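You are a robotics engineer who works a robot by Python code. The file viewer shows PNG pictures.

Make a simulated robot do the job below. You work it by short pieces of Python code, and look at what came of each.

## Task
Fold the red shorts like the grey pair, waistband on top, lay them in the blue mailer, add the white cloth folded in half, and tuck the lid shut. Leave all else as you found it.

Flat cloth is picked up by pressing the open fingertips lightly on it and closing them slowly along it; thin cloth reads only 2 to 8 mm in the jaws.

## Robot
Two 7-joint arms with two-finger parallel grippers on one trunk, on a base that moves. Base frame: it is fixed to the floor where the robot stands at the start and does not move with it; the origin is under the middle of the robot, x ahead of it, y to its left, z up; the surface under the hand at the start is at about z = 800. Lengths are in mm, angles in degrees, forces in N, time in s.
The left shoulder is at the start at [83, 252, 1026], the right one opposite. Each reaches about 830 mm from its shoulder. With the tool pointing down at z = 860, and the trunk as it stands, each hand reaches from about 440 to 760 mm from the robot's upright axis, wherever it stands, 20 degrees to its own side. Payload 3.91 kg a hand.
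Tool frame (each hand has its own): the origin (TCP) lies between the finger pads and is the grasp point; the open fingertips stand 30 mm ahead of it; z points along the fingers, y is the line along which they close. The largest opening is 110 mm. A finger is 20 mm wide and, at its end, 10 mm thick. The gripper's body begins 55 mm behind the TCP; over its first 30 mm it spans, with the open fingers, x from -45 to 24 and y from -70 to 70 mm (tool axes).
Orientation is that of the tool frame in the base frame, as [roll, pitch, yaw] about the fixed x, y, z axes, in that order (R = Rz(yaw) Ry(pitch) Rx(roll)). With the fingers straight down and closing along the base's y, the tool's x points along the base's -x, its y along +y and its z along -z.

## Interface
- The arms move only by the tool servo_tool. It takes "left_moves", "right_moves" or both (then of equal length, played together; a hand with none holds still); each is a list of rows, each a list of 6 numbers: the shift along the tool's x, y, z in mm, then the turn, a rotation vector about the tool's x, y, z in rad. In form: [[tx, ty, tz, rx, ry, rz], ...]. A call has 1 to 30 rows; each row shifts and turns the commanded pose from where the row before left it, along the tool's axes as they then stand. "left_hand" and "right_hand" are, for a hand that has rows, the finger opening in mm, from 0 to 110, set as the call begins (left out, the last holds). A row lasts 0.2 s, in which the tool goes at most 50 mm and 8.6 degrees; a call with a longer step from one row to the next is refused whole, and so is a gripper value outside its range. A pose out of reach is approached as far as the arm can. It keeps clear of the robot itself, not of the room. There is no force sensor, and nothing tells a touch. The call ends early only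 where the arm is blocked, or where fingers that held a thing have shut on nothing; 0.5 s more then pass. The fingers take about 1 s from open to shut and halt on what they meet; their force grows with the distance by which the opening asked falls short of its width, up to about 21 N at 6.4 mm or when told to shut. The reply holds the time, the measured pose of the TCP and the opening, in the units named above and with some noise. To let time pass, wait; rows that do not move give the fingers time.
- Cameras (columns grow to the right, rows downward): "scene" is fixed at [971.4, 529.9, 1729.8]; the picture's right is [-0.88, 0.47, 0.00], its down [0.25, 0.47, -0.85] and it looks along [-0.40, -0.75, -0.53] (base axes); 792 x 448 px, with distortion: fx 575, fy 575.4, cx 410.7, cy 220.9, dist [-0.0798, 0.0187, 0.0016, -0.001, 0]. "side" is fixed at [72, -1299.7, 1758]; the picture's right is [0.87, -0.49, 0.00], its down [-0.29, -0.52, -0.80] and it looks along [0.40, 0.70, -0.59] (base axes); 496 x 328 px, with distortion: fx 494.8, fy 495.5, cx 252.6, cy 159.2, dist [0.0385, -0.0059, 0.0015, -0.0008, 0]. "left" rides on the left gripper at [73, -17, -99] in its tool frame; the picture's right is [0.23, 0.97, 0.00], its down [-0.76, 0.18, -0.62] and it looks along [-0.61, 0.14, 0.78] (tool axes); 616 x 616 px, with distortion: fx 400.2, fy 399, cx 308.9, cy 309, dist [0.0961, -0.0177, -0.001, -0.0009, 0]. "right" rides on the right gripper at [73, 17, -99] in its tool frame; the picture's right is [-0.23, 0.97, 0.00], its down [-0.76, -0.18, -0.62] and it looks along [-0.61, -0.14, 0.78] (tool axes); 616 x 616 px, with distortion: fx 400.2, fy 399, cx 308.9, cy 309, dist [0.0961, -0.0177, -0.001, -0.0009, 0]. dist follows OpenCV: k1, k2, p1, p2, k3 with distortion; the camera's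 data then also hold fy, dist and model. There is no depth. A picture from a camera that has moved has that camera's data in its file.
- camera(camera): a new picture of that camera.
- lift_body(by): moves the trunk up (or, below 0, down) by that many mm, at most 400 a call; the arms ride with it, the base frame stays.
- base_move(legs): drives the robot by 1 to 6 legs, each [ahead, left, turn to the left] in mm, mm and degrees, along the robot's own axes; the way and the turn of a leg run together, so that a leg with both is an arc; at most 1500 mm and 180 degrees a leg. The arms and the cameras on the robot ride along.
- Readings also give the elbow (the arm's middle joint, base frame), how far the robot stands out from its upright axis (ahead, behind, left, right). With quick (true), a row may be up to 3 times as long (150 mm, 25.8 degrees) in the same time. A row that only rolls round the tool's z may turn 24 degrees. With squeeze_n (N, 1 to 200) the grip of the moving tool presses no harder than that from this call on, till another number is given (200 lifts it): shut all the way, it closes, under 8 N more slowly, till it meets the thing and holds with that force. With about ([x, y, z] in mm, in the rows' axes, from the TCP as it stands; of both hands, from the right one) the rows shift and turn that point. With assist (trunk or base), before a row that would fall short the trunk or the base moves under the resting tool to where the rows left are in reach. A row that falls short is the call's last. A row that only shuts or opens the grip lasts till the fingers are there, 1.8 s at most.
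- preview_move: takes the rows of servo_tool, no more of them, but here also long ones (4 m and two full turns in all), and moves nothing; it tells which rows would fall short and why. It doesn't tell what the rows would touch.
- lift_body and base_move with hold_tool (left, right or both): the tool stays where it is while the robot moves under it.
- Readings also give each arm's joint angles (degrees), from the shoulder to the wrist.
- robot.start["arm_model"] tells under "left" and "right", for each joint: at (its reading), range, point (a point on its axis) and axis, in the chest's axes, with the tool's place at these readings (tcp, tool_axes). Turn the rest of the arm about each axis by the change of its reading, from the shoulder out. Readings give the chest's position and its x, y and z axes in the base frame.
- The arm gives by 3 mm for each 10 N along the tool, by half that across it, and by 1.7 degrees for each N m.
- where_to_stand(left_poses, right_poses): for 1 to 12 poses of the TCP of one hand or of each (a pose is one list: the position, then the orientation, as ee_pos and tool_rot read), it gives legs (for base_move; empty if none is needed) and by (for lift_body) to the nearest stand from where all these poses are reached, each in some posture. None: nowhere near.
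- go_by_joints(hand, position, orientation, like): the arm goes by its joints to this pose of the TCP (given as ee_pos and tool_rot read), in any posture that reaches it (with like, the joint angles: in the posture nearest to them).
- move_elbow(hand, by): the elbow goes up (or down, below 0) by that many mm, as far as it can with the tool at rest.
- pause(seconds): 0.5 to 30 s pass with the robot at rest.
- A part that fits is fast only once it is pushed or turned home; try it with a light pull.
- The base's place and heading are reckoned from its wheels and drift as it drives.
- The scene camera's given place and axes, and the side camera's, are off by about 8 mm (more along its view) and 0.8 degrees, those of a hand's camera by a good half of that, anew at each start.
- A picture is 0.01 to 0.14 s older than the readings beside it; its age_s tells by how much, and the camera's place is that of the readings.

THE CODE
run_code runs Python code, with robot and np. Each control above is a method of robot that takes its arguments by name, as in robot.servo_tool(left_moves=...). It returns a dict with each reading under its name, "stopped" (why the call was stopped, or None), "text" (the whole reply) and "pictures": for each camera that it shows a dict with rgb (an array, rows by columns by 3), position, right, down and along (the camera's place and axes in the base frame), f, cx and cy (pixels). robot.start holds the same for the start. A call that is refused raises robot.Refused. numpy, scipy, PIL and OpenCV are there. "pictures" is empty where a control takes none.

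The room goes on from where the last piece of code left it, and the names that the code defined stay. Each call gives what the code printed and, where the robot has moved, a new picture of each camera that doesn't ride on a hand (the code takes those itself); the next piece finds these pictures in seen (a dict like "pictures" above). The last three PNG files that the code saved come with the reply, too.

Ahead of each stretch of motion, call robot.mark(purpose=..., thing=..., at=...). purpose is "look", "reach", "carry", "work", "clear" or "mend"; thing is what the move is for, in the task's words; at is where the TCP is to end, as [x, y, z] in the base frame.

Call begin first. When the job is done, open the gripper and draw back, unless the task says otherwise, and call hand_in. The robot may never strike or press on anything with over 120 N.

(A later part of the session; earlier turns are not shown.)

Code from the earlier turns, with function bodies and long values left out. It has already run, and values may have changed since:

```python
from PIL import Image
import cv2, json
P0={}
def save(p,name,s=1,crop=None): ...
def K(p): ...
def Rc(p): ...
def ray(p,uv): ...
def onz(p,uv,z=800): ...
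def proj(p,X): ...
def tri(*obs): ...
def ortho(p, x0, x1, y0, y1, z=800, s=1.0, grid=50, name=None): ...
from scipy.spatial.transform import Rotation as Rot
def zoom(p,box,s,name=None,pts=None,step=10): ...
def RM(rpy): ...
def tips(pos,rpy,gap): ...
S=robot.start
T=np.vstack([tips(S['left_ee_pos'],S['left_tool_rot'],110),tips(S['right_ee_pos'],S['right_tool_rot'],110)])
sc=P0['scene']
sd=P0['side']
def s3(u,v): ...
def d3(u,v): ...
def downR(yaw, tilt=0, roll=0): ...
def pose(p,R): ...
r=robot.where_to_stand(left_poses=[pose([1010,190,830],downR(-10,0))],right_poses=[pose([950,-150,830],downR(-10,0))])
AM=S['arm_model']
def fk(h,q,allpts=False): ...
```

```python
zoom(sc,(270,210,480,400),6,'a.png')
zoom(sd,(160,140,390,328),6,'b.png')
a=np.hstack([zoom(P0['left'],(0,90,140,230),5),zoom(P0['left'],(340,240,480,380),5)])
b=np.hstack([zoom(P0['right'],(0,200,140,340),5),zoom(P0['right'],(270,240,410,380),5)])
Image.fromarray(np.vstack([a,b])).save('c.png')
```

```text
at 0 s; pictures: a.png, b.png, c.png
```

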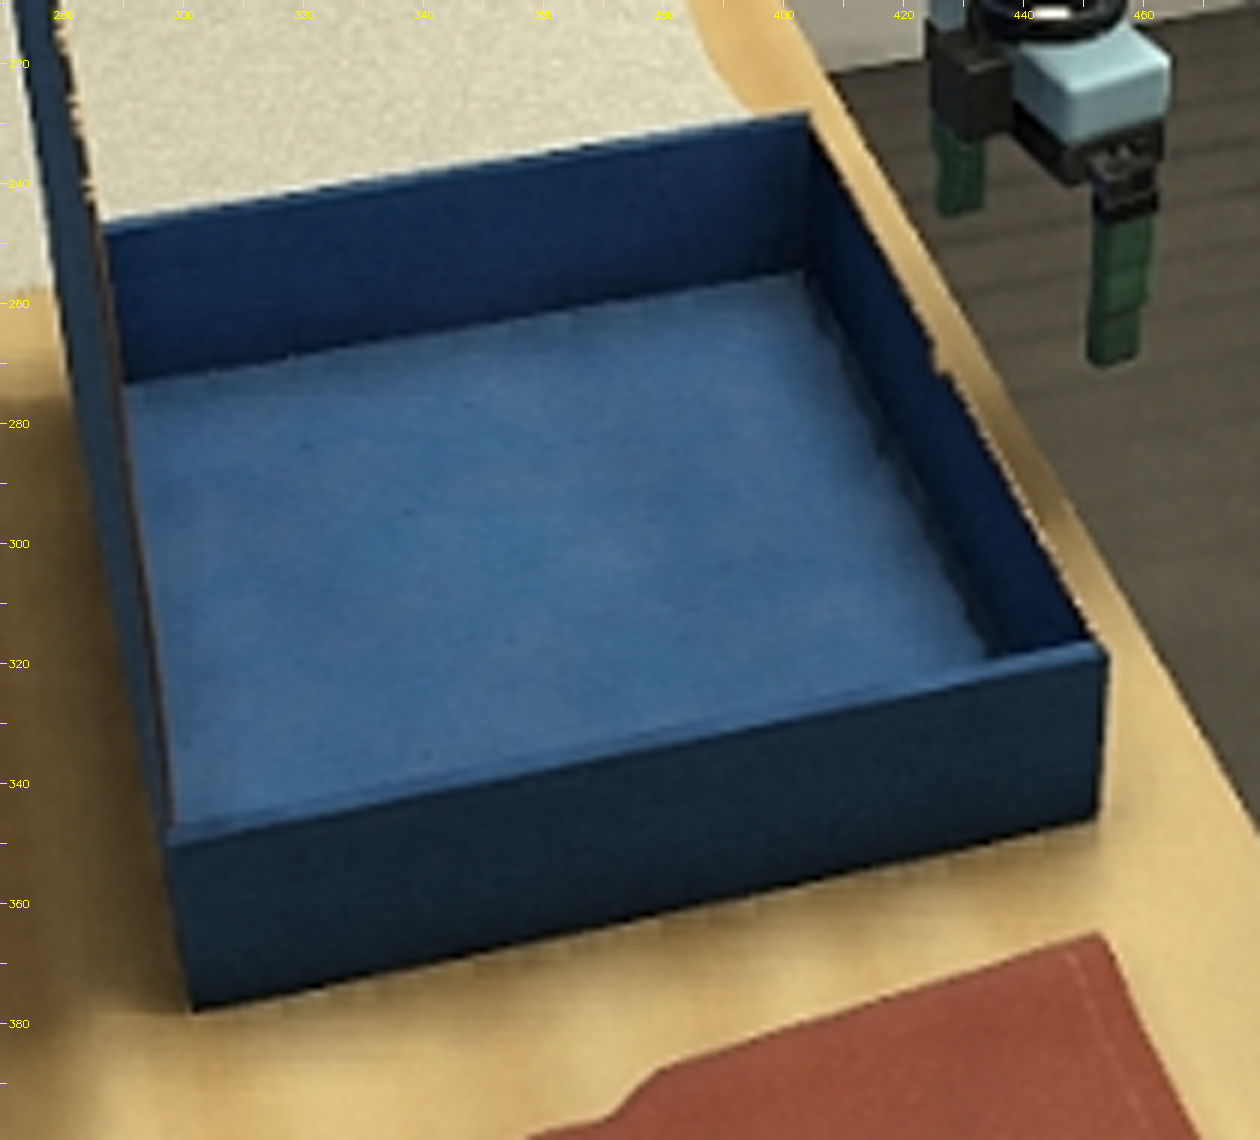

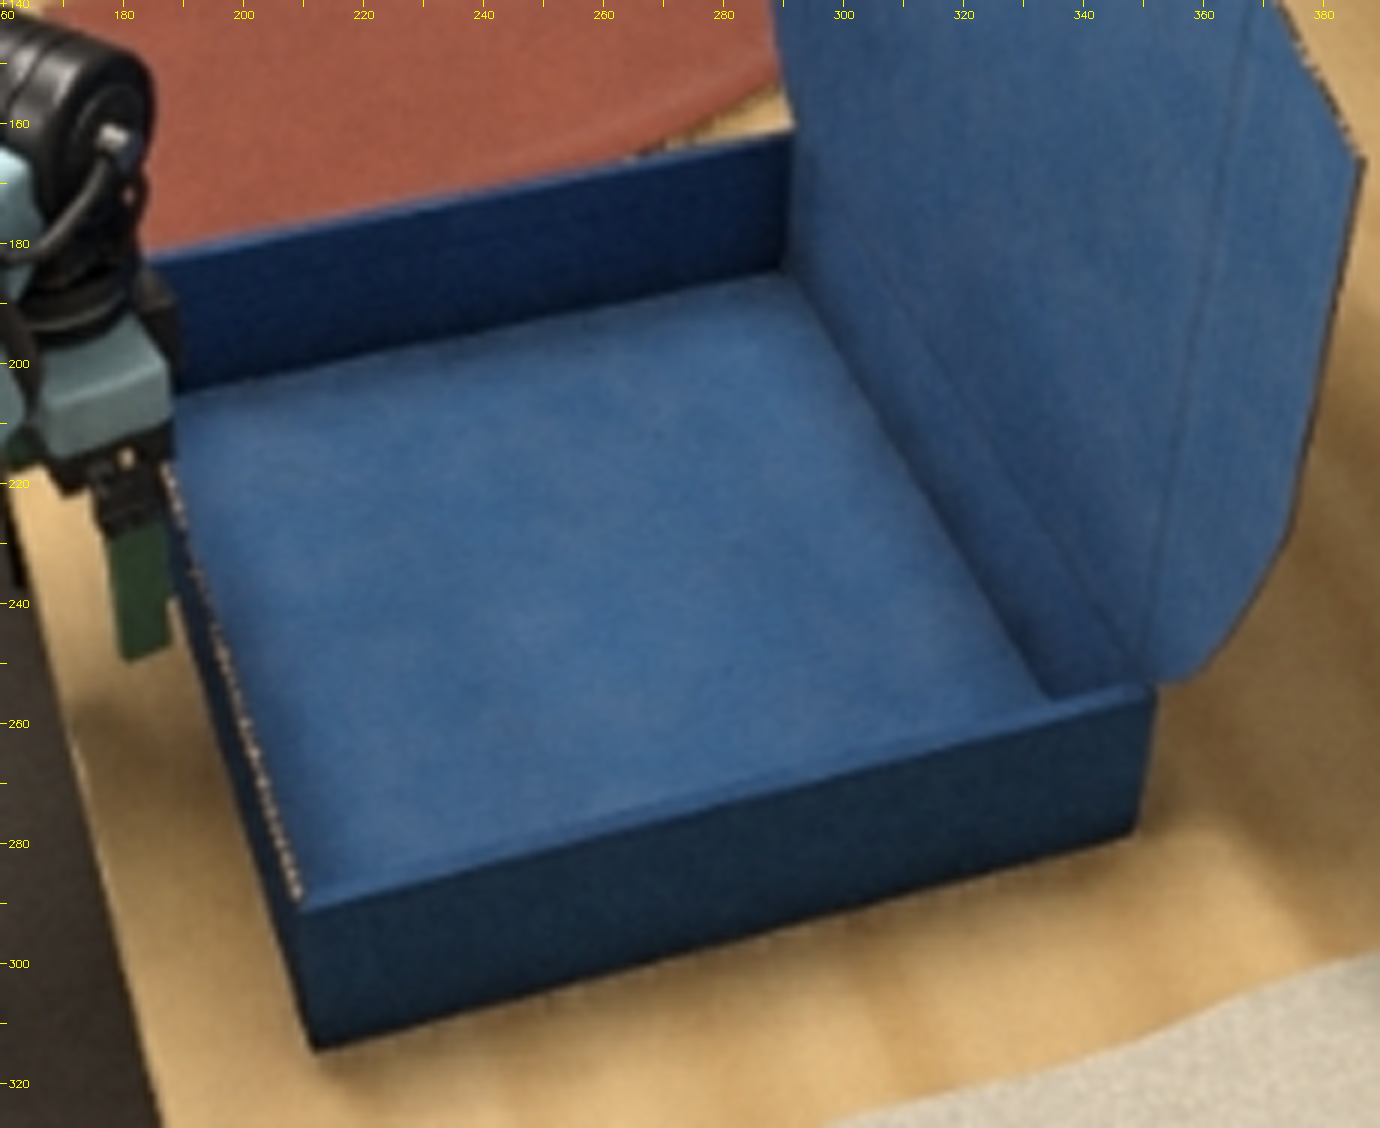

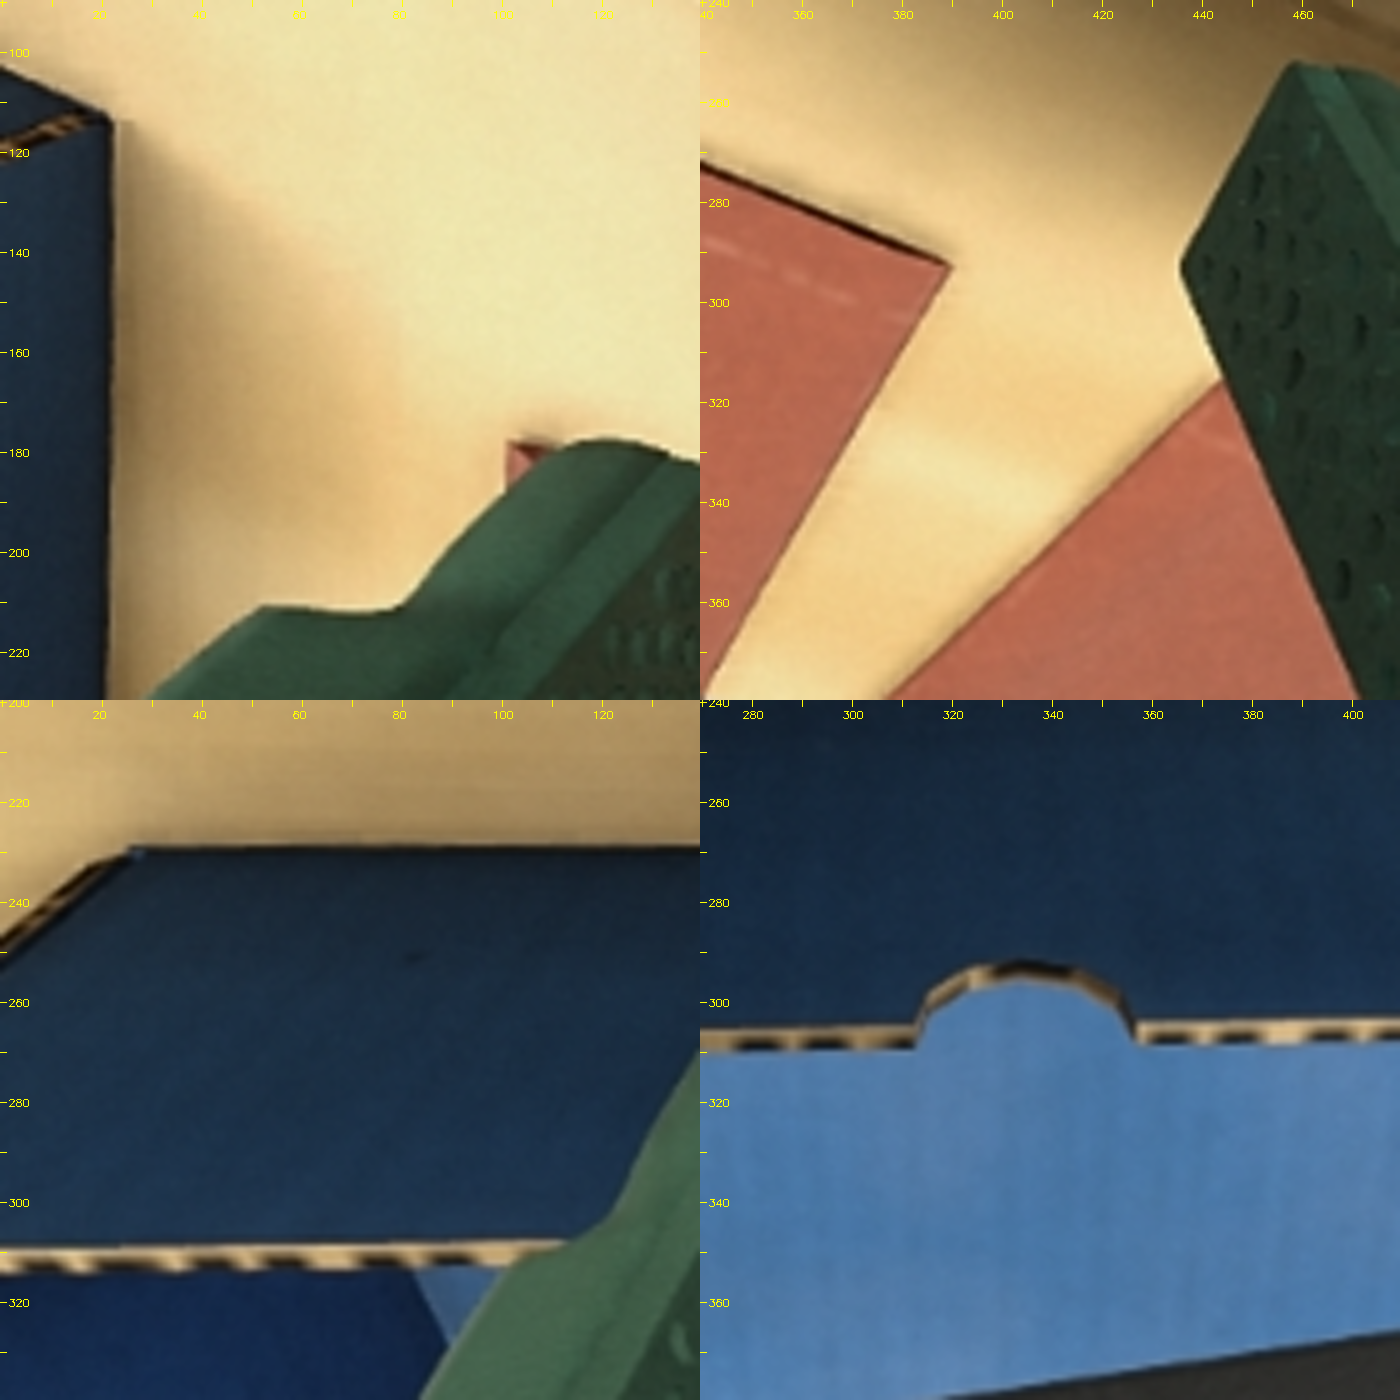

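```python
a=np.hstack([zoom(P0['left'],(80,150,180,260),6,pts=proj(P0['left'],tips(S['left_ee_pos'],S['left_tool_rot'],110))),zoom(P0['left'],(420,230,520,340),6,pts=proj(P0['left'],tips(S['left_ee_pos'],S['left_tool_rot'],110)))])
b=np.hstack([zoom(P0['right'],(110,230,210,340),6,pts=proj(P0['right'],tips(S['right_ee_pos'],S['right_tool_rot'],110))),zoom(P0['right'],(440,160,540,270),6,pts=proj(P0['right'],tips(S['right_ee_pos'],S['right_tool_rot'],110)))])
Image.fromarray(np.vstack([a,b])).save('c.png')
from scipy.optimize import least_squares
def corr(p,d):
    # d: 3 shift (camera axes, mm), 3 rot (camera axes, deg)
    R=Rc(p);q=dict(p);q['position']=np.array(p['position'])+R.T@d[:3]
    R2=Rot.from_rotvec(np.radians(d[3:])).as_matrix()@R
    q['right'],q['down'],q['along']=R2;return q
def z6(u,v,x0,y0,s): return ((u)/s-.5+x0,(v)/s-.5+y0)
def boxpt(b,a,l,h):
    # b=(x,y,yaw,D,W,H,z0): front-centre; a: 0 front..1 back; l: +-.5 ; h 0..1
    c,s=np.cos(np.radians(b[2])),np.sin(np.radians(b[2]))
    return np.array([b[0]+c*a*b[3]-s*l*b[4],b[1]+s*a*b[3]+c*l*b[4],b[6]+h*b[5]])
A=lambda u,v:z6(u,v,270,210,6);B=lambda u,v:z6(u,v,160,140,6)
obsb=[('scene',(0,.5,0),A(1098,818)),('scene',(0,.5,1),A(1109,655)),('scene',(1,.5,0),A(190,1012)),('scene',(1,.5,1),A(166,847)),('scene',(0,-.5,1),A(808,110)),
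('side',(0,-.5,0),B(313,1053)),('side',(0,-.5,1),B(302,912)),('side',(1,-.5,0),B(1134,835)),('side',(1,-.5,1),B(1157,698)),
('left',(0,.5,0),(22,113)),('right',(0,-.5,0),(25.5,228.7)),('right',(0,0,1),(334.5,304.3))]
Tl=tips(S['left_ee_pos'],S['left_tool_rot'],110);Tr=tips(S['right_ee_pos'],S['right_tool_rot'],110)
obsf=[('scene',Tr[:4].mean(0),(429.3,243.3)),('scene',Tr[4:].mean(0),(454.8,268)),('scene',Tl[:4].mean(0),(522.7,303.3)),('scene',Tl[4:].mean(0),(563.8,341)),
('side',Tl[:4].mean(0),(132,124.5)),('side',Tr[:4].mean(0),(183.3,246.7))]
obsp=[[('scene',A(1101,931)),('left',(100.7,177.5))],[('left',(389.7,292.5)),('side',(166.3,139.8))],[('scene',s3(749,607)),('side',d3(1187,891))]]
cams=['scene','side','left','right']
def resid(x):
    C={c:corr(P0[c],x[6*i:6*i+6]) for i,c in enumerate(cams)};b=x[24:31];r=[]
    for c,k,uv in obsb: r+=list((proj(C[c],boxpt(b,*k))[0]-uv)/(.6 if c in('scene','side') else 2))
    for c,X,uv in obsf: r+=list((proj(C[c],X)[0]-uv)/1.3)
    for j,o in enumerate(obsp):
        X=[x[31+2*j],x[32+2*j],b[6]+2]
        for c,uv in o: r+=list((proj(C[c],X)[0]-uv)/(.7 if c in('scene','side') else 2))
    for i in range(4):
        sg=np.array([5,5,8,.5,.5,.5])*(1 if i<2 else .6);r+=list(x[6*i:6*i+6]/sg)
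    r.append((b[6]-800)/10)
    return np.array(r)
x0=np.r_[np.zeros(24),400,-450,-10,340,380,80,800,470,-215,510,60,750,-800]
sol=least_squares(resid,x0);x=sol.x
np.set_printoptions(suppress=True,precision=2,linewidth=160)
print(x[:24].reshape(4,6),x[24:31],x[31:],sol.cost);print(sol.fun)
CC={c:x[6*i:6*i+6].copy() for i,c in enumerate(cams)};BOX=x[24:31].copy()
```

```text
[[ 1.65 -0.46  3.98 -0.42 -0.89 -0.51]
 [ 0.81  1.32 -4.37  0.26 -0.28  0.07]
 [-1.04  0.04 -0.41 -0.02  0.06  0.06]
 [ 1.37  0.55 -3.2   0.05  0.01  0.12]] [ 377.17 -463.53  -11.9   345.83  388.52   82.74  795.48] [ 450.15 -221.37  508.7    55.68  737.43 -821.42] 7.57139599228002
[ 0.05 -0.08 -0.46 -0.51  0.36  0.63  0.12 -0.22  0.56  0.69 -0.32  0.2  -0.04  0.25 -0.02  0.22  0.46 -0.4  -0.41  0.65 -0.31  0.45  0.4  -0.28  0.76 -0.53
  0.2  -0.69 -0.27  0.33 -0.05  0.15  0.8   0.03 -0.3   0.12 -0.63  0.26  0.34 -0.73 -0.09  0.02 -0.1  -0.11 -0.2  -0.57 -0.17 -0.24  0.33 -0.09  0.5  -0.85
 -1.78 -1.01  0.16  0.26 -0.55  0.52 -0.55  0.14 -0.35  0.01 -0.08 -0.06  0.21  0.18  0.46  0.18 -0.67  0.16  0.03  0.41 -0.45]
at 0 s; pictures: c.png
```

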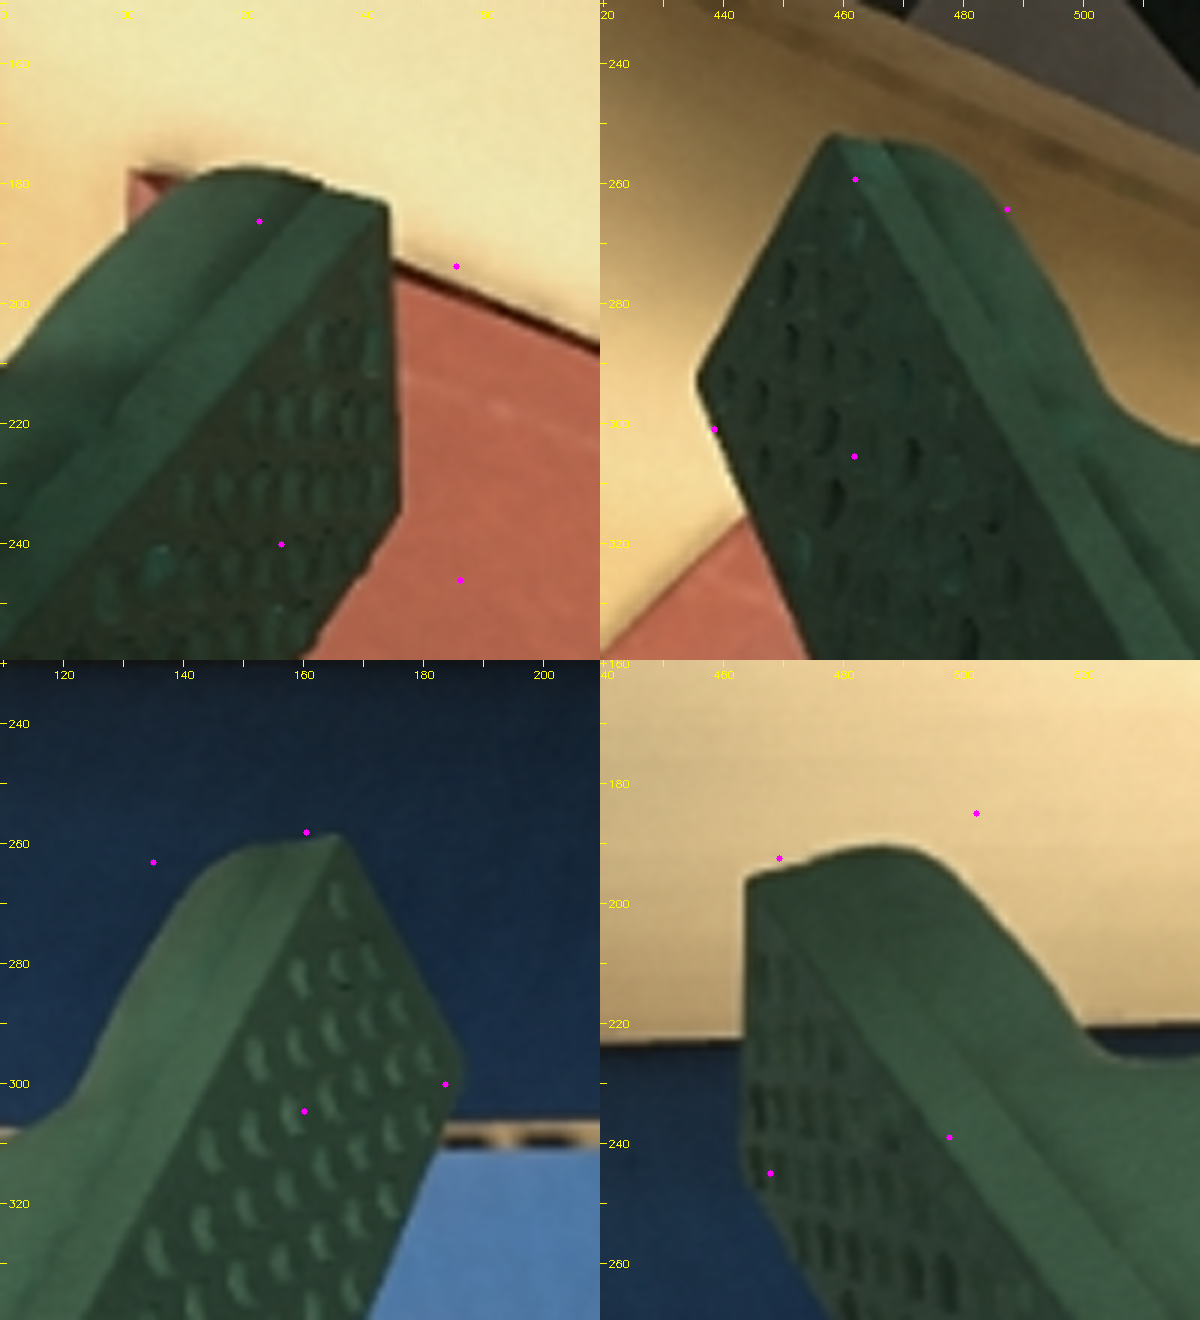

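```python
def TP(h,v): return np.array(S[h+'_ee_pos'])+RM(S[h+'_tool_rot'])@np.array(v,float)
obsf+= [('left',TP('left',[10,-55,30]),(144,183.3)),('left',TP('left',[-10,-55,30]),(146.3,235)),('left',TP('left',[10,55,30]),(458,251.5)),('left',TP('left',[-10,55,30]),(435.3,292.5)),
('right',TP('right',[10,-55,30]),(166,258)),('right',TP('right',[-10,-55,30]),(187.3,298.5)),('right',TP('right',[10,55,30]),(463.5,195.5)),('right',TP('right',[-10,55,30]),(463,246))]
sol=least_squares(resid,x0);x=sol.x
print(x[:24].reshape(4,6),x[24:31],x[31:],sol.cost);print(sol.fun)
CC={c:x[6*i:6*i+6].copy() for i,c in enumerate(cams)};BOX=x[24:31].copy();ZT=BOX[6]
def cam(c):
    return corr(robot.camera(camera=c)['pictures'][c],CC[c])
sc=corr(P0['scene'],CC['scene']);sd=corr(P0['side'],CC['side']);lc=corr(P0['left'],CC['left']);rc=corr(P0['right'],CC['right'])
for n,uv in dict(hemL_out=(151,91.5),hemL_in=(162.6,129.5),hemR_in=(166.3,139.8),crotch=(217,126.3),waistL=(275.6,87.7),bandL=(266,89.7),bandC=(283,114.7),grey=(273,74),tabFL=(132,86.5)).items(): print(n,onz(sd,uv,ZT+3))
for n,uv in dict(hemR_out=A(1101,931),c1=s3(749,607),c2=s3(724,463),c3=s3(1128,401),tabFR=s3(1143,350),tabBR=s3(362,458),tabF=s3(1602,1163)).items(): print(n,onz(sc,uv,ZT+2))
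print('lid',tri((sc,s3(777,122)),(sd,d3(1115,285))))
```

```text
[[ 0.71  0.28 -1.25 -0.45 -0.91 -0.59]
 [ 1.19  2.35 -9.84  0.24 -0.33 -0.03]
 [ 3.69  3.52  2.49 -0.21  0.45  0.06]
 [-0.01  0.41 -4.99  0.08 -0.03  0.16]] [ 377.68 -463.88  -12.09  346.7   392.68   82.75  795.25] [ 452.28 -219.14  510.81   57.54  738.25 -824.7 ] 16.219891977678472
[ 0.09  0.22 -0.51 -0.1   0.38  0.69  0.09 -0.03  0.51  0.15 -0.29  0.23 -0.05  0.37  0.04  0.42  0.45 -0.1  -1.28  0.   -0.18  0.49  1.28  0.09  0.87 -0.58
  0.27 -0.86 -0.36 -0.13 -0.25 -0.56  0.61  0.17 -0.45 -0.26  0.59 -0.71  0.36  1.25  0.06 -0.85 -0.47  0.93 -0.4  -0.16  0.13  0.09  0.11 -0.06 -0.38 -0.06
 -0.63  0.86  0.01 -0.93 -0.22 -0.14 -0.1  -0.48 -0.02 -0.96 -0.02 -0.56  0.14  0.06 -0.16 -0.91 -1.81 -1.19  0.24  0.47 -1.23  0.47 -0.67 -0.06  1.23  1.17
  0.52 -0.7   1.49  0.19 -0.    0.14 -1.04  0.28 -0.09  0.53 -0.47]
hemL_out [584.03 400.7  798.25]
hemL_in [522.52 120.62 798.25]
hemR_in [509.8   54.12 798.25]
crotch [698.89  44.86 798.25]
waistL [1032.32  184.65  798.25]
bandL [990.01 189.48 798.25]
bandC [946.77  -4.73 798.25]
grey [1086.14  291.98  798.25]
tabFL [532.13 476.97 798.25]
hemR_out [ 450.46 -220.19  797.25]
c1 [ 739.08 -821.51  797.25]
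c2 [  691.55 -1092.41   797.25]
c3 [  258.02 -1005.96   797.25]
tabFR [  188.09 -1109.51   797.25]
tabBR [ 1036.   -1296.55   797.25]
tabF [431.68  37.68 797.25]
lid (array([ 679.2, -698.6, 1294.9]), array([0.7, 0.7]))
at 0 s; pictures: none, as the robot has not moved
```

```python
TH=-12.0;TO=np.array([431.7,37.7,0.])
RT_=Rot.from_euler('z',TH,degrees=True).as_matrix()
def W(u,v,z): return TO+RT_@np.array([u,v,z],float)
def U(X): return RT_.T@(np.array(X,float)-TO)
print('foot L',U(onz(lc,(466,156),30)),U(onz(lc,(600,285),30)),U(onz(lc,(485,200),30)),'foot R',U(onz(rc,(22,40),30)),U(onz(rc,(0,55),30)))
print('box',U(boxpt(BOX,0,.5,0)),U(boxpt(BOX,1,-.5,1)), 'robot',U([0,0,0]))
def orthoT(p,u0,u1,v0,v1,z=None,s=1.0,grid=50,name=None):
    q=dict(p);q['position']=U(p['position'])
    for k in('right','down','along'): q[k]=RT_.T@np.array(p[k])
    return ortho(q,u0,u1,v0,v1,ZT+3 if z is None else z,s,grid,name)
orthoT(sd,-50,750,-400,500,s=1.3,name='a.png')
# fast kinematics
AX0={h:fk(h,np.zeros(7),True) for h in('left','right')}
def rodr(a,t):
    Kx=np.array([[0,-a[2],a[1]],[a[2],0,-a[0]],[-a[1],a[0],0]]);return np.eye(3)+np.sin(t)*Kx+(1-np.cos(t))*Kx@Kx
def FK(h,q):
    P_,R_,pts0,ax0=AX0[h];R=np.eye(3);t=np.zeros(3);pts=np.zeros((7,3));ax=np.zeros((7,3))
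    for i in range(7):
        pts[i]=R@pts0[i]+t;ax[i]=R@ax0[i];Ri=rodr(ax0[i],np.radians(q[i]));t=t+R@(pts0[i]-Ri@pts0[i]);R=R@Ri
    return R@P_+t,R@R_,pts,ax
LIM=np.array(AM['left']['range'])
def IK(h,P,R,q0,chest,it=60,margin=3):
    c,C=chest;Pc=C.T@(P-c);Rc_=C.T@R;q=np.array(q0,float);lo=LIM[:,0]+margin;hi=LIM[:,1]-margin
    for k in range(it):
        p,r,pts,ax=FK(h,q);e=np.r_[Pc-p,200*Rot.from_matrix(Rc_@r.T).as_rotvec()]
        if np.linalg.norm(e)<.3: break
        J=np.vstack([np.cross(ax,p-pts).T,200*ax.T]);w=np.ones(7)
        n=np.linalg.norm(e); e2=e*min(1,60/n)
        for _ in range(3):
            Jw=J*w;dq=np.degrees(Jw.T@np.linalg.solve(Jw@Jw.T+100*np.eye(6),e2))*w
            bad=((q+dq<lo)&(dq<0)&(q<=lo+1e-6))|((q+dq>hi)&(dq>0)&(q>=hi-1e-6))
            if not bad.any(): break
            w[bad]=0
        q=np.clip(q+dq,lo,hi)
    return q,np.linalg.norm(e),(FK(h,q)[2]@C.T+c)
def chest_at(u,v,yaw):
    Rz=Rot.from_euler('z',TH+yaw,degrees=True).as_matrix()
    return W(u,v,0)+Rz@np.array([67.8,3.7,1037.4]),Rz@np.array(S['chest axes']).T
for dz in(-150,-100,-50,0,50,100):
    for a in (700,740,780,820):
        r=robot.where_to_stand(left_poses=[pose([a,252,830+dz],downR(0))]);print(dz,a,r['legs'],r['by'],end=' | ')
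    print()
```

```text
foot L [ 34.01 383.72  30.  ] [ 192.45 1036.52   30.  ] [109.23 511.62  30.  ] foot R [   30.8  -1091.68    30.  ] [   56.36 -1147.61    30.  ]
box [  51.76 -305.52  795.25] [ 397.83 -698.75  878.  ] robot [-414.43 -126.63    0.  ]
-150 700 [[150.0, 0.0, 0.0]] 0.0 | -150 740 [[150.0, 0.0, 0.0]] -100.0 | -150 780 [[225.0, 0.0, 0.0]] 0.0 | -150 820 [[225.0, 0.0, 0.0]] -100.0 | 
-100 700 [[150.0, 0.0, 0.0]] 0.0 | -100 740 [[150.0, 0.0, 0.0]] 0.0 | -100 780 [[225.0, 0.0, 0.0]] 0.0 | -100 820 [[225.0, 0.0, 0.0]] -100.0 | 
-50 700 [[150.0, 0.0, 0.0]] 0.0 | -50 740 [[150.0, 0.0, 0.0]] 0.0 | -50 780 [[225.0, 0.0, 0.0]] 0.0 | -50 820 [[225.0, 0.0, 0.0]] 0.0 | 
0 700 [[150.0, 0.0, 0.0]] 0.0 | 0 740 [[150.0, 0.0, 0.0]] 0.0 | 0 780 [[225.0, 0.0, 0.0]] 0.0 | 0 820 [[225.0, 0.0, 0.0]] 0.0 | 
50 700 [[150.0, 0.0, 0.0]] 0.0 | 50 740 [[150.0, 0.0, 0.0]] 0.0 | 50 780 [[225.0, 0.0, 0.0]] 0.0 | 50 820 [[225.0, 0.0, 0.0]] 0.0 | 
100 700 [[150.0, 0.0, 0.0]] 0.0 | 100 740 [[150.0, 0.0, 0.0]] 0.0 | 100 780 [[225.0, 0.0, 0.0]] 0.0 | 100 820 [[225.0, 0.0, 0.0]] 0.0 |
at 0 s; pictures: scene, side, a.png
```

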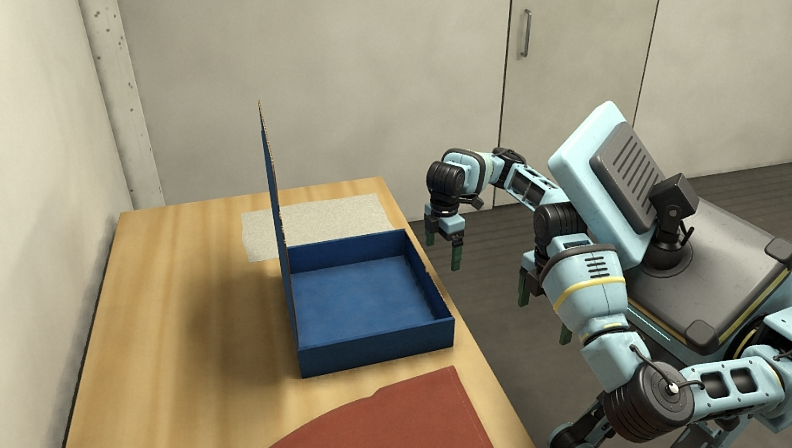

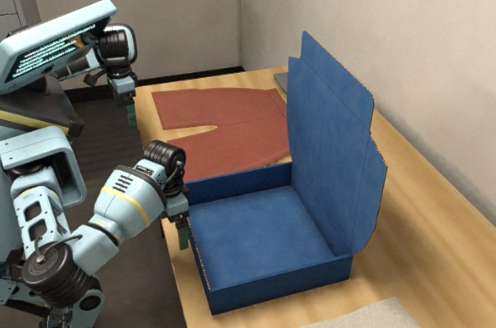

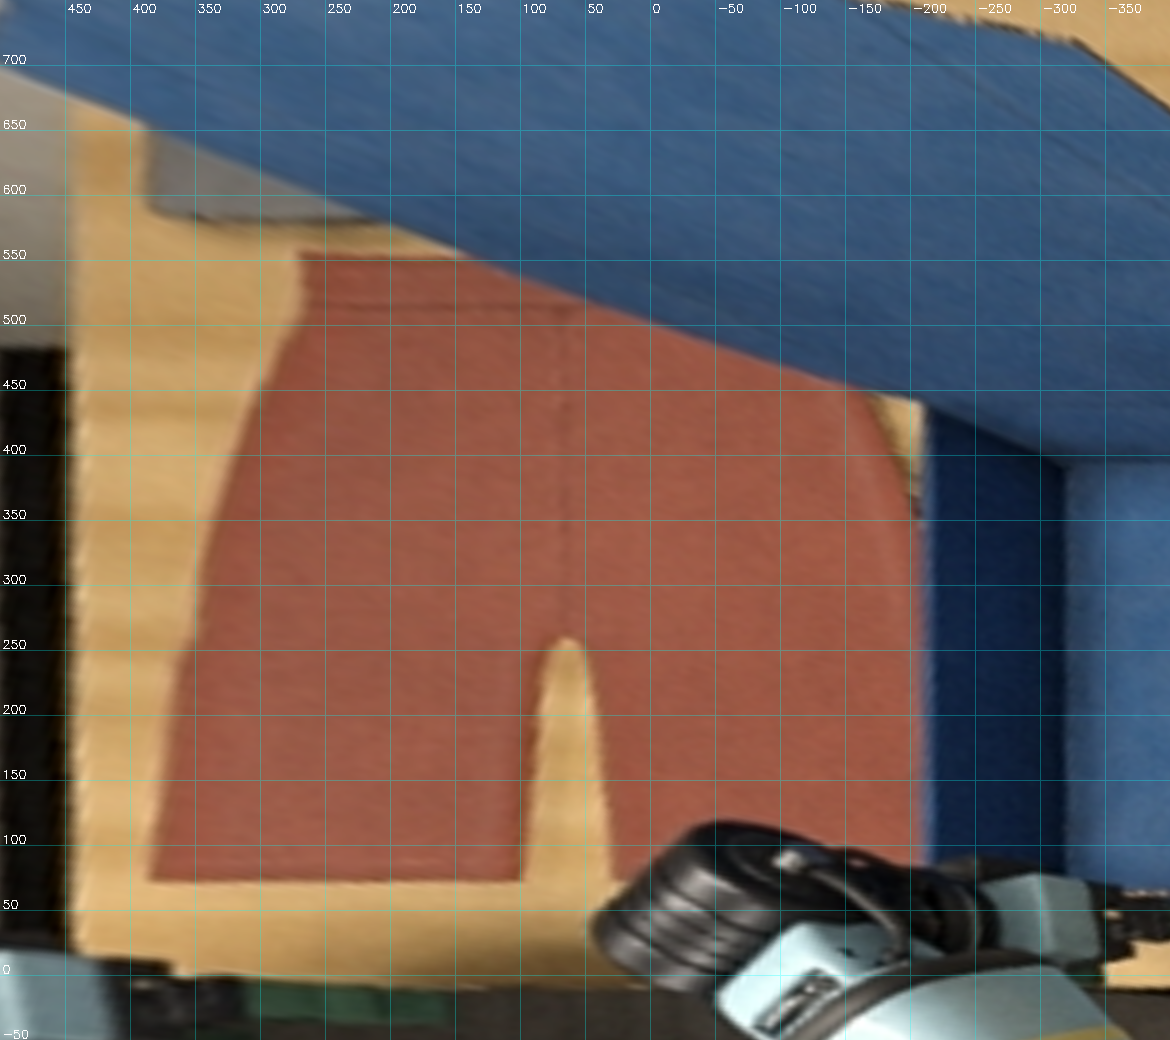

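```python
def TR(yaw=0,tilt=0,roll=0): return downR(TH+yaw,tilt,roll)
def tipT(u,v,h,R): return W(u,v,ZT+h)-30*R[:,2]
def wristd(h,P,R,chest):
    c,C=chest;sh=c+C@np.array([20,252 if h=='left' else -252,0]);w=P-190*R[:,2]
    return np.linalg.norm(w-sh),C.T@(w-c)
res=[]
ts=np.linspace(0,1,9)
for yaw in range(-70,1,10):
  for u0 in range(-340,-170,30):
    for v0 in range(-100,330,30):
        ch=chest_at(u0,v0,yaw);dl=[];dr=[];near=[]
        for t in ts:
            a=np.pi*t
            R=TR(0,15,20*t);d,w=wristd('left',tipT(535,67-188*np.cos(a),140*np.sin(a),R),R,ch);dl.append(d)
            R=TR(0,0,20*t);d,w=wristd('right',tipT(95,67-300*np.cos(a),220*np.sin(a),R),R,ch);dr.append(d)
            wb=Rot.from_euler('z',-(TH+yaw),degrees=True).as_matrix()@(ch[1]@w+ch[0]-W(u0,v0,0));near.append(wb)
        near=np.array(near)
        if max(dl)<620 and max(dr)<620: res.append((yaw,u0,v0,max(dl),max(dr),min(dr),near[:,0].min(),near[:,1].max()))
res=np.array(res);print(len(res));print(res[np.argsort(-res[:,6])][:25])
```

```text
56
[[ -20.   -190.     20.    613.13  608.4   291.04  174.88  352.84]
 [ -30.   -220.     50.    608.47  619.34  367.2   151.93  366.87]
 [ -40.   -220.    140.    618.51  570.65  429.84  143.76  318.73]
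 [ -60.   -190.    290.    617.19  562.08  495.18  140.99  247.7 ]
 [ -30.   -190.     80.    602.68  577.48  340.9   140.95  325.89]
 [ -40.   -190.    170.    616.74  528.27  411.92  140.07  276.46]
 [ -50.   -190.    230.    615.01  509.51  469.18  135.89  258.02]
 [ -50.   -220.    200.    614.88  551.2   492.38  132.2   300.28]
 [ -60.   -220.    260.    615.66  570.66  527.4   130.    288.68]
 [ -50.   -250.    170.    617.66  592.99  513.28  128.5   342.55]
 [ -30.   -190.     50.    584.21  602.09  337.29  125.94  351.87]
 [ -40.   -220.    110.    599.41  591.87  421.84  124.48  341.71]
 [ -40.   -190.    140.    596.07  549.49  401.33  120.78  299.45]
 [ -60.   -250.    230.    617.05  582.22  557.28  119.02  329.66]
 [ -60.   -190.    260.    594.87  545.24  499.77  115.    262.7 ]
 [ -50.   -190.    200.    593.38  526.93  465.06  112.91  277.3 ]
 [ -50.   -220.    170.    594.75  568.92  485.28  109.21  319.57]
 [ -50.   -250.    140.    599.13  610.98  503.62  105.51  361.83]
 [ -40.   -220.     80.    581.23  613.82  415.85  105.19  364.69]
 [ -60.   -220.    230.    594.8   555.7   529.52  104.02  303.68]
 [ -40.   -190.    110.    576.23  571.5   392.74  101.5   322.43]
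 [ -70.   -190.    290.    579.    607.03  516.47   95.83  268.41]
 [ -60.   -250.    200.    597.75  593.51  557.48   93.04  344.66]
 [ -50.   -190.    170.    572.49  545.45  457.54   89.93  296.59]
 [ -60.   -190.    230.    573.25  529.56  502.01   89.02  277.7 ]]
at 0 s; pictures: none, as the robot has not moved
```

```python
def rows_from(P,R,way):
    rows=[]
    for P2,R2 in way:
        rows.append([float(x) for x in np.r_[R.T@(P2-P),Rot.from_matrix(R.T@R2).as_rotvec()]]);P,R=P2,R2
    return rows
Pl,Rl=np.array(S['left_ee_pos']),RM(S['left_tool_rot']);Pr,Rr=np.array(S['right_ee_pos']),RM(S['right_tool_rot'])
for a in (680,700,715,730,760,800):
    r=robot.preview_move(left_moves=rows_from(Pl,Rl,[(np.array([500,252,900.]),downR(0)),(np.array([a,252,825.]),downR(0))]));print(a,r['text'])
print(U(onz(lc,(466,156),0)),U(onz(lc,(458,167),0)),U(onz(lc,(476,165),0)))
zoom(P0['left'],(420,120,616,320),5,'a.png',proj(lc,[W(40,400,z) for z in range(0,800,100)]))
print('wall',U(onz(sd,(200,77),0)),U(onz(sd,(140,85),0)))
```

```text
680 every row is in reach
700 every row is in reach
715 every row is in reach
730 left hand would fall short: row 2 (row 2: joint 7 at its end (1 is at the shoulder); short by 4.0 mm and 0.0 degrees; the last pose is in reach with the trunk moved by -50.0 mm; with assist the robot looks for a place from which the rows are in reach)
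760 left hand would fall short: row 2 (row 2: joint 7 at its end (1 is at the shoulder); short by 35.0 mm and 0.0 degrees; no clear posture reaches the last pose from here; it does with the base 100.0 mm ahead and 0.0 to the left; it does with the tool turned by [0.0, -30.0, 0.0] degrees about the base axes; with assist the robot looks for a place from which the rows are in reach)
800 left hand would fall short: row 2 (row 2: joint 7 at its end (1 is at the shoulder); short by 77.0 mm and 0.0 degrees; no clear posture reaches the last pose from here; it does with the base 100.0 mm ahead and 0.0 to the left and the trunk moved by -150.0; with assist the robot looks for a place from which the rows are in reach)
[ 38.03 398.01   0.  ] [ 70.22 397.41   0.  ] [ 46.24 438.59   0.  ]
wall [ 586.66 1976.16    0.  ] [ 134.16 1982.86    0.  ]
at 0 s; pictures: scene, side, a.png
```

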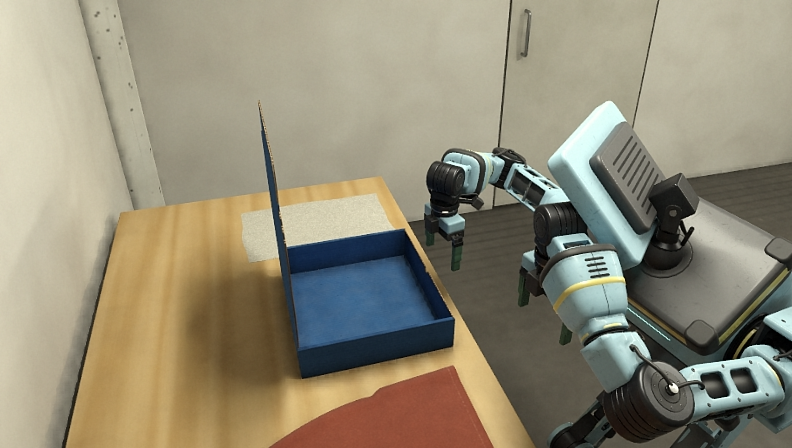

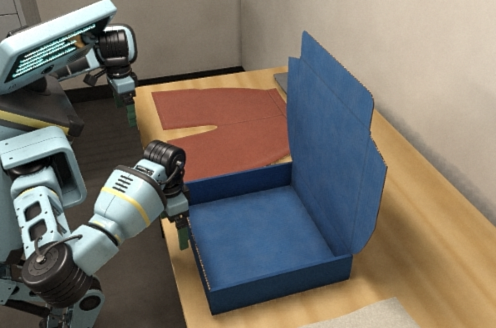

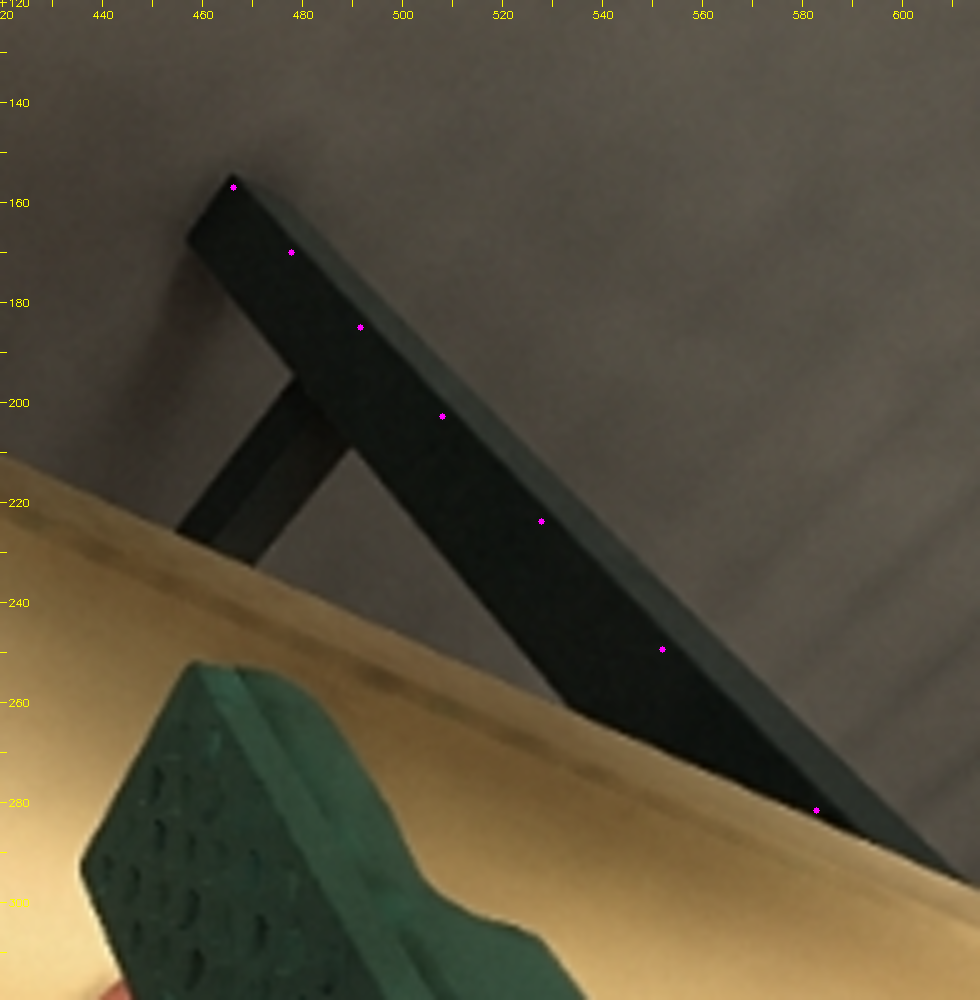

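```python
g=(255*(sd['rgb']/255.)**.5).astype(np.uint8)
pts=[[x,y,z] for x in(100,200,300) for y in(-100,0,100,200,300) for z in(100,)]
uv=proj(sd,pts);im=zoom(g,(0,220,180,328),7,pts=uv)
for P_,(u,v) in zip(pts,uv): cv2.putText(im,'%d,%d'%tuple(P_[:2]),(int(u*7)+5,int((v-220)*7)),0,.4,(0,255,0),1)
Image.fromarray(im).save('a.png')
```

```text
at 0 s; pictures: a.png
```

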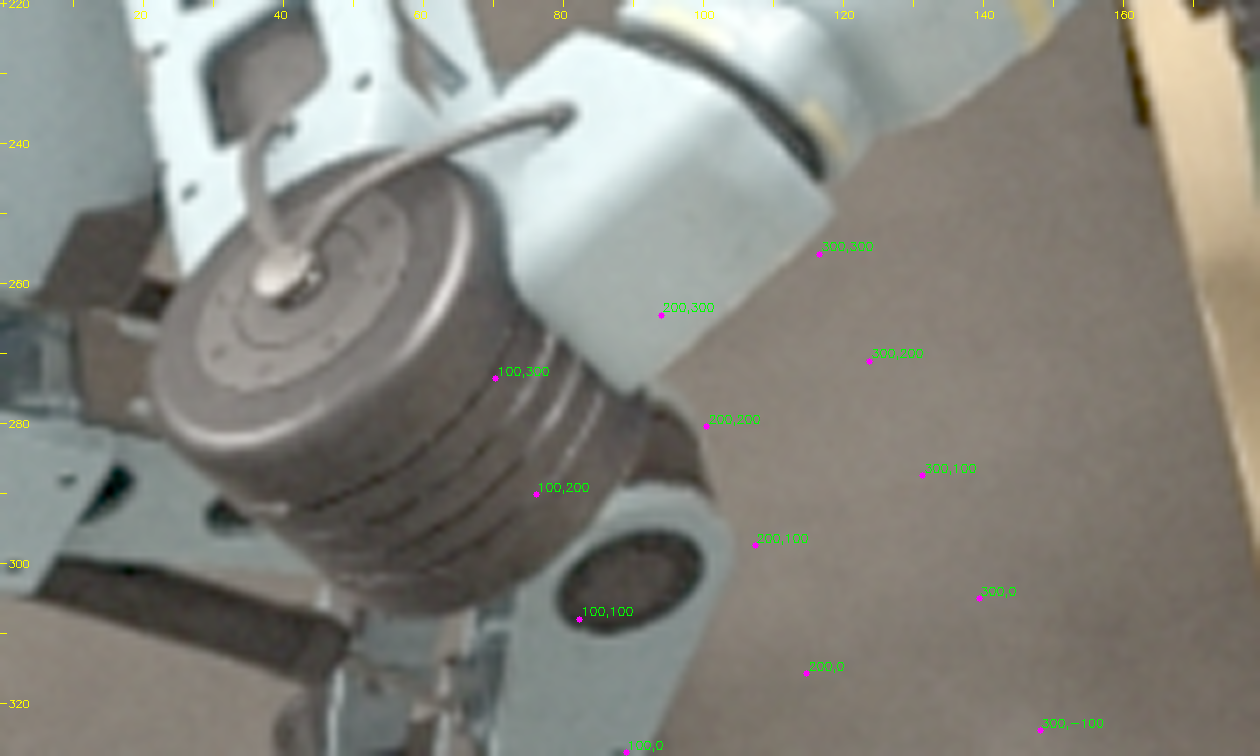

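```python
f=lambda x:np.r_[proj(sc,[x[0],x[1],x[2]])[0]-(701,338),proj(sd,[x[0],-x[1],x[2]])[0]-(77,127)]
s_=least_squares(f,[200,150,1080]);print('chest corner',s_.x,s_.fun)
for n,uv in dict(headTop=(610,100),headR=(548,162),headLow=(640,265),neck=(668,255)).items():
    d=ray(sc,uv);o=sc['position'];print(n,[(o+d*(y-o[1])/d[1]).round() for y in (100,0,-100)])
for n,uv in dict(h1=(112,2),h2=(0,45),h3=(0,90),neck=(35,85)).items():
    d=ray(sd,uv);o=sd['position'];print(n,[(o+d*(y-o[1])/d[1]).round() for y in (100,0,-100)])
def rel(P,st):
    return Rot.from_euler('z',-(TH+st[2]),degrees=True).as_matrix()@(P-W(st[0],st[1],0))
def segd(p,a,b):
    t=np.clip((p-a)@(b-a)/((b-a)@(b-a)),0,1);return np.linalg.norm(p-a-t*(b-a))
SHL=np.array([84,255,1026.]);SHR=np.array([84,-249,1026.])
def rideB(st,h0,w0,h1,w1):
    a=np.arctan2(*(w1-h1)[::-1])-np.arctan2(*(w0-h0)[::-1]);R2=np.array([[np.cos(a),-np.sin(a)],[np.sin(a),np.cos(a)]])
    p=(h1+w1)/2+R2@(np.array(st[:2])-(h0+w0)/2);return (p[0],p[1],st[2]+np.degrees(a))
def ev(st,hh=220,hw=135,tiltg=15,verbose=False):
    lh=np.sqrt(305**2-hh**2);lw=np.sqrt(192**2-hw**2)
    stB=rideB(st,np.array([95,67-lh]),np.array([535,67-lw]),np.array([95,67+lh]),np.array([535,67+lw]))
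    out=[]
    for s,hem,Rh,wa,Rw in[(st,(95,-232,0),TR(0),(535,-120,0),TR(-10,tiltg)),(st,(95,67-lh,hh),TR(0),(535,67-lw,hw),TR(-10,tiltg+10)),(stB,(95,368,0),TR(0,10,10),(535,255,0),TR(-30,30))]:
        wr=rel(tipT(*hem,Rh)-190*Rh[:,2],s);wl=rel(tipT(*wa,Rw)-190*Rw[:,2],s)
        out.append([np.linalg.norm(wl-SHL),np.linalg.norm(wr-SHR),wr[0],wr[1],segd(wr,SHL,wl)])
    legd=segd(np.array([38,418.]),np.array(st[:2]),np.array(stB[:2]))
    return np.array(out),stB,legd
res=[]
for yaw in range(-65,-14,5):
  for u0 in range(-360,-190,20):
    for v0 in range(-100,250,20):
        o,B_,ld=ev((u0,v0,yaw))
        if o[:,0].max()<628 and o[:,1].max()<625 and ld>275: res.append([u0,v0,yaw,*B_,ld,*o[:,0],o[:,1].max(),*o[1,2:],*o[2,2:]])
res=np.array(res);print(len(res));print(res[np.argsort(-np.minimum(res[:,-3],res[:,-6]))][:15].round())
```

```text
chest corner [ 209.61  155.92 1069.06] [-0.12  1.15 -1.06 -1.34]
headTop [array([ 476.,  100., 1511.]), array([ 361.,    0., 1460.]), array([ 247., -100., 1409.])]
headR [array([ 559.,  100., 1452.]), array([ 463.,    0., 1387.]), array([ 367., -100., 1323.])]
headLow [array([ 347.,  100., 1235.]), array([ 202.,    0., 1120.]), array([  57., -100., 1006.])]
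neck [array([ 283.,  100., 1232.]), array([ 124.,    0., 1116.]), array([ -36., -100., 1000.])]
h1 [array([ 417.,  100., 1274.]), array([ 392.,    0., 1309.]), array([ 368., -100., 1344.])]
h2 [array([ 106.,  100., 1211.]), array([ 104.,    0., 1250.]), array([ 101., -100., 1289.])]
h3 [array([  71.,  100., 1086.]), array([  71.,    0., 1134.]), array([  71., -100., 1182.])]
neck [array([ 161.,  100., 1078.]), array([ 154.,    0., 1127.]), array([ 147., -100., 1175.])]
132
[[-320.  120.  -55. -210.  665.  -74.  292.  623.  575.  514.  610.  454.  188.  281.  395.  166.  241.]
 [-320.  100.  -55. -216.  646.  -74.  292.  614.  566.  507.  609.  438.  200.  275.  378.  178.  230.]
 [-320.   80.  -50. -223.  627.  -69.  293.  622.  574.  515.  590.  439.  174.  274.  377.  157.  230.]
 [-320.   80.  -55. -223.  627.  -74.  293.  605.  558.  500.  608.  422.  211.  269.  362.  189.  218.]
 [-320.   60.  -50. -229.  608.  -69.  295.  612.  566.  508.  590.  423.  187.  268.  362.  170.  218.]
 [-300.   60.  -45. -210.  601.  -64.  275.  613.  565.  506.  554.  424.  135.  277.  361.  123.  233.]
 [-320.   40.  -45. -236.  589.  -64.  297.  622.  575.  518.  574.  424.  163.  266.  361.  152.  217.]
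 [-340.   40.  -50. -255.  596.  -69.  316.  622.  577.  521.  610.  421.  215.  257.  359.  198.  203.]
 [-300.   40.  -40. -217.  583.  -59.  277.  623.  576.  516.  537.  421.  113.  275.  357.  107.  230.]
 [-300.   60.  -50. -210.  601.  -69.  275.  595.  548.  489.  572.  410.  171.  272.  349.  154.  222.]
 [-320.    0.  -40. -249.  551.  -59.  302.  624.  579.  523.  561.  411.  156.  258.  347.  150.  203.]
 [-300.   40.  -45. -217.  583.  -64.  277.  604.  557.  499.  555.  410.  149.  270.  347.  138.  221.]
 [-320.   20.  -45. -243.  570.  -64.  299.  613.  568.  512.  576.  410.  177.  260.  347.  166.  205.]
 [-340.    0.  -45. -268.  558.  -64.  321.  624.  580.  526.  597.  410.  206.  249.  347.  194.  190.]
 [-320.   40.  -50. -236.  589.  -69.  297.  604.  559.  502.  591.  408.  199.  261.  346.  183.  206.]]
at 0 s; pictures: none, as the robot has not moved
```

```python
ST=dict(S)
def upd(r):
    for k,v in r.items():
        if k not in('pictures','text'): ST[k]=v
    return r
def cur(h): return np.array(ST[h+'_ee_pos'],float),RM(ST[h+'_tool_rot'])
def chest(): return np.array(ST['chest position'],float),np.array(ST['chest axes'],float).T
def stand():
    x,y,hd=ST['robot x, y, heading'];p=U([x,y,0]);return (p[0],p[1],hd-TH)
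def leg_to(st,frm=None):
    s0=frm or stand();a=np.radians(st[2]-s0[2]);h=np.radians(s0[2])
    d=np.array([[np.cos(h),np.sin(h)],[-np.sin(h),np.cos(h)]])@(np.array(st[:2])-np.array(s0[:2]))
    if abs(a)>1e-4:
        V=np.array([[np.sin(a),-(1-np.cos(a))],[1-np.cos(a),np.sin(a)]])/a;d=np.linalg.solve(V,d)
    return [float(d[0]),float(d[1]),float(np.degrees(a))]
def show():
    for h in('left','right'):
        P,R=cur(h);t=U(P+30*R[:,2]);print(h,'tip(u,v,h)',(t-[0,0,ZT]).round(1),'z',(RT_.T@R[:,2]).round(2),'y',(RT_.T@R[:,1]).round(2),'gap',ST[h+'_finger_gap'],'q',ST[h+'_joint angles'],'elbow',U(ST[h+'_elbow']).round())
    print('stand',np.round(stand(),1),'chest z',ST['chest position'][2],'stopped',ST['stopped'],'t',ST['clock'])
stA=(-305,60,-45);L=leg_to(stA);print(L)
robot.mark(purpose='reach',thing='red shorts',at=[float(x) for x in W(535,-120,ZT+30)])
r=upd(robot.base_move(legs=[L]));print(r['text']);show()
```

```text
[53.143771489578015, 222.58552706077222, -56.6]
clock: 2.9
left_ee_pos: [294.7, -170.0, 1036.3]
left_tool_rot: [179.7, 0.0, 124.4]
left_finger_gap: 110.0
left_joint angles: [133.5, -2.8, -63.0, 97.7, -76.2, 114.8, -74.3]
left_elbow: [547.2, -54.1, 1092.0]
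right_ee_pos: [-53.4, -372.2, 932.9]
right_tool_rot: [-179.9, 0.3, 123.9]
right_finger_gap: 110.0
right_joint angles: [-52.4, 81.3, 106.4, 126.9, 101.4, -105.8, 30.2]
right_elbow: [-305.0, -217.1, 1032.9]
trunk travel left (down, up): [-286.0, 228.0]
robot x, y, heading: [146.5, 163.0, -55.9]
stands out: [470.0, 320.0, 310.0, 650.0]
chest position: [181.1, 109.1, 1037.3]
chest axes: [[0.4675, -0.6808, -0.5639], [0.8246, 0.5657, 0.0006], [0.3186, -0.4652, 0.8259]]
left tip(u,v,h) [ -90.7 -231.5  211. ] z [ 0.  0. -1.] y [0.69 0.72 0.01] gap 110.0 q [133.5, -2.8, -63.0, 97.7, -76.2, 114.8, -74.3] elbow [ 132.  -66. 1092.]
right tip(u,v,h) [-389.2 -501.9  107.6] z [ 0. -0. -1.] y [ 0.7   0.72 -0.  ] gap 110.0 q [-52.4, 81.3, 106.4, 126.9, 101.4, -105.8, 30.2] elbow [-668. -402. 1033.]
stand [-305.    63.3  -43.9] chest z 1037.3 stopped None t 2.9
at 3 s; pictures: scene, side
```

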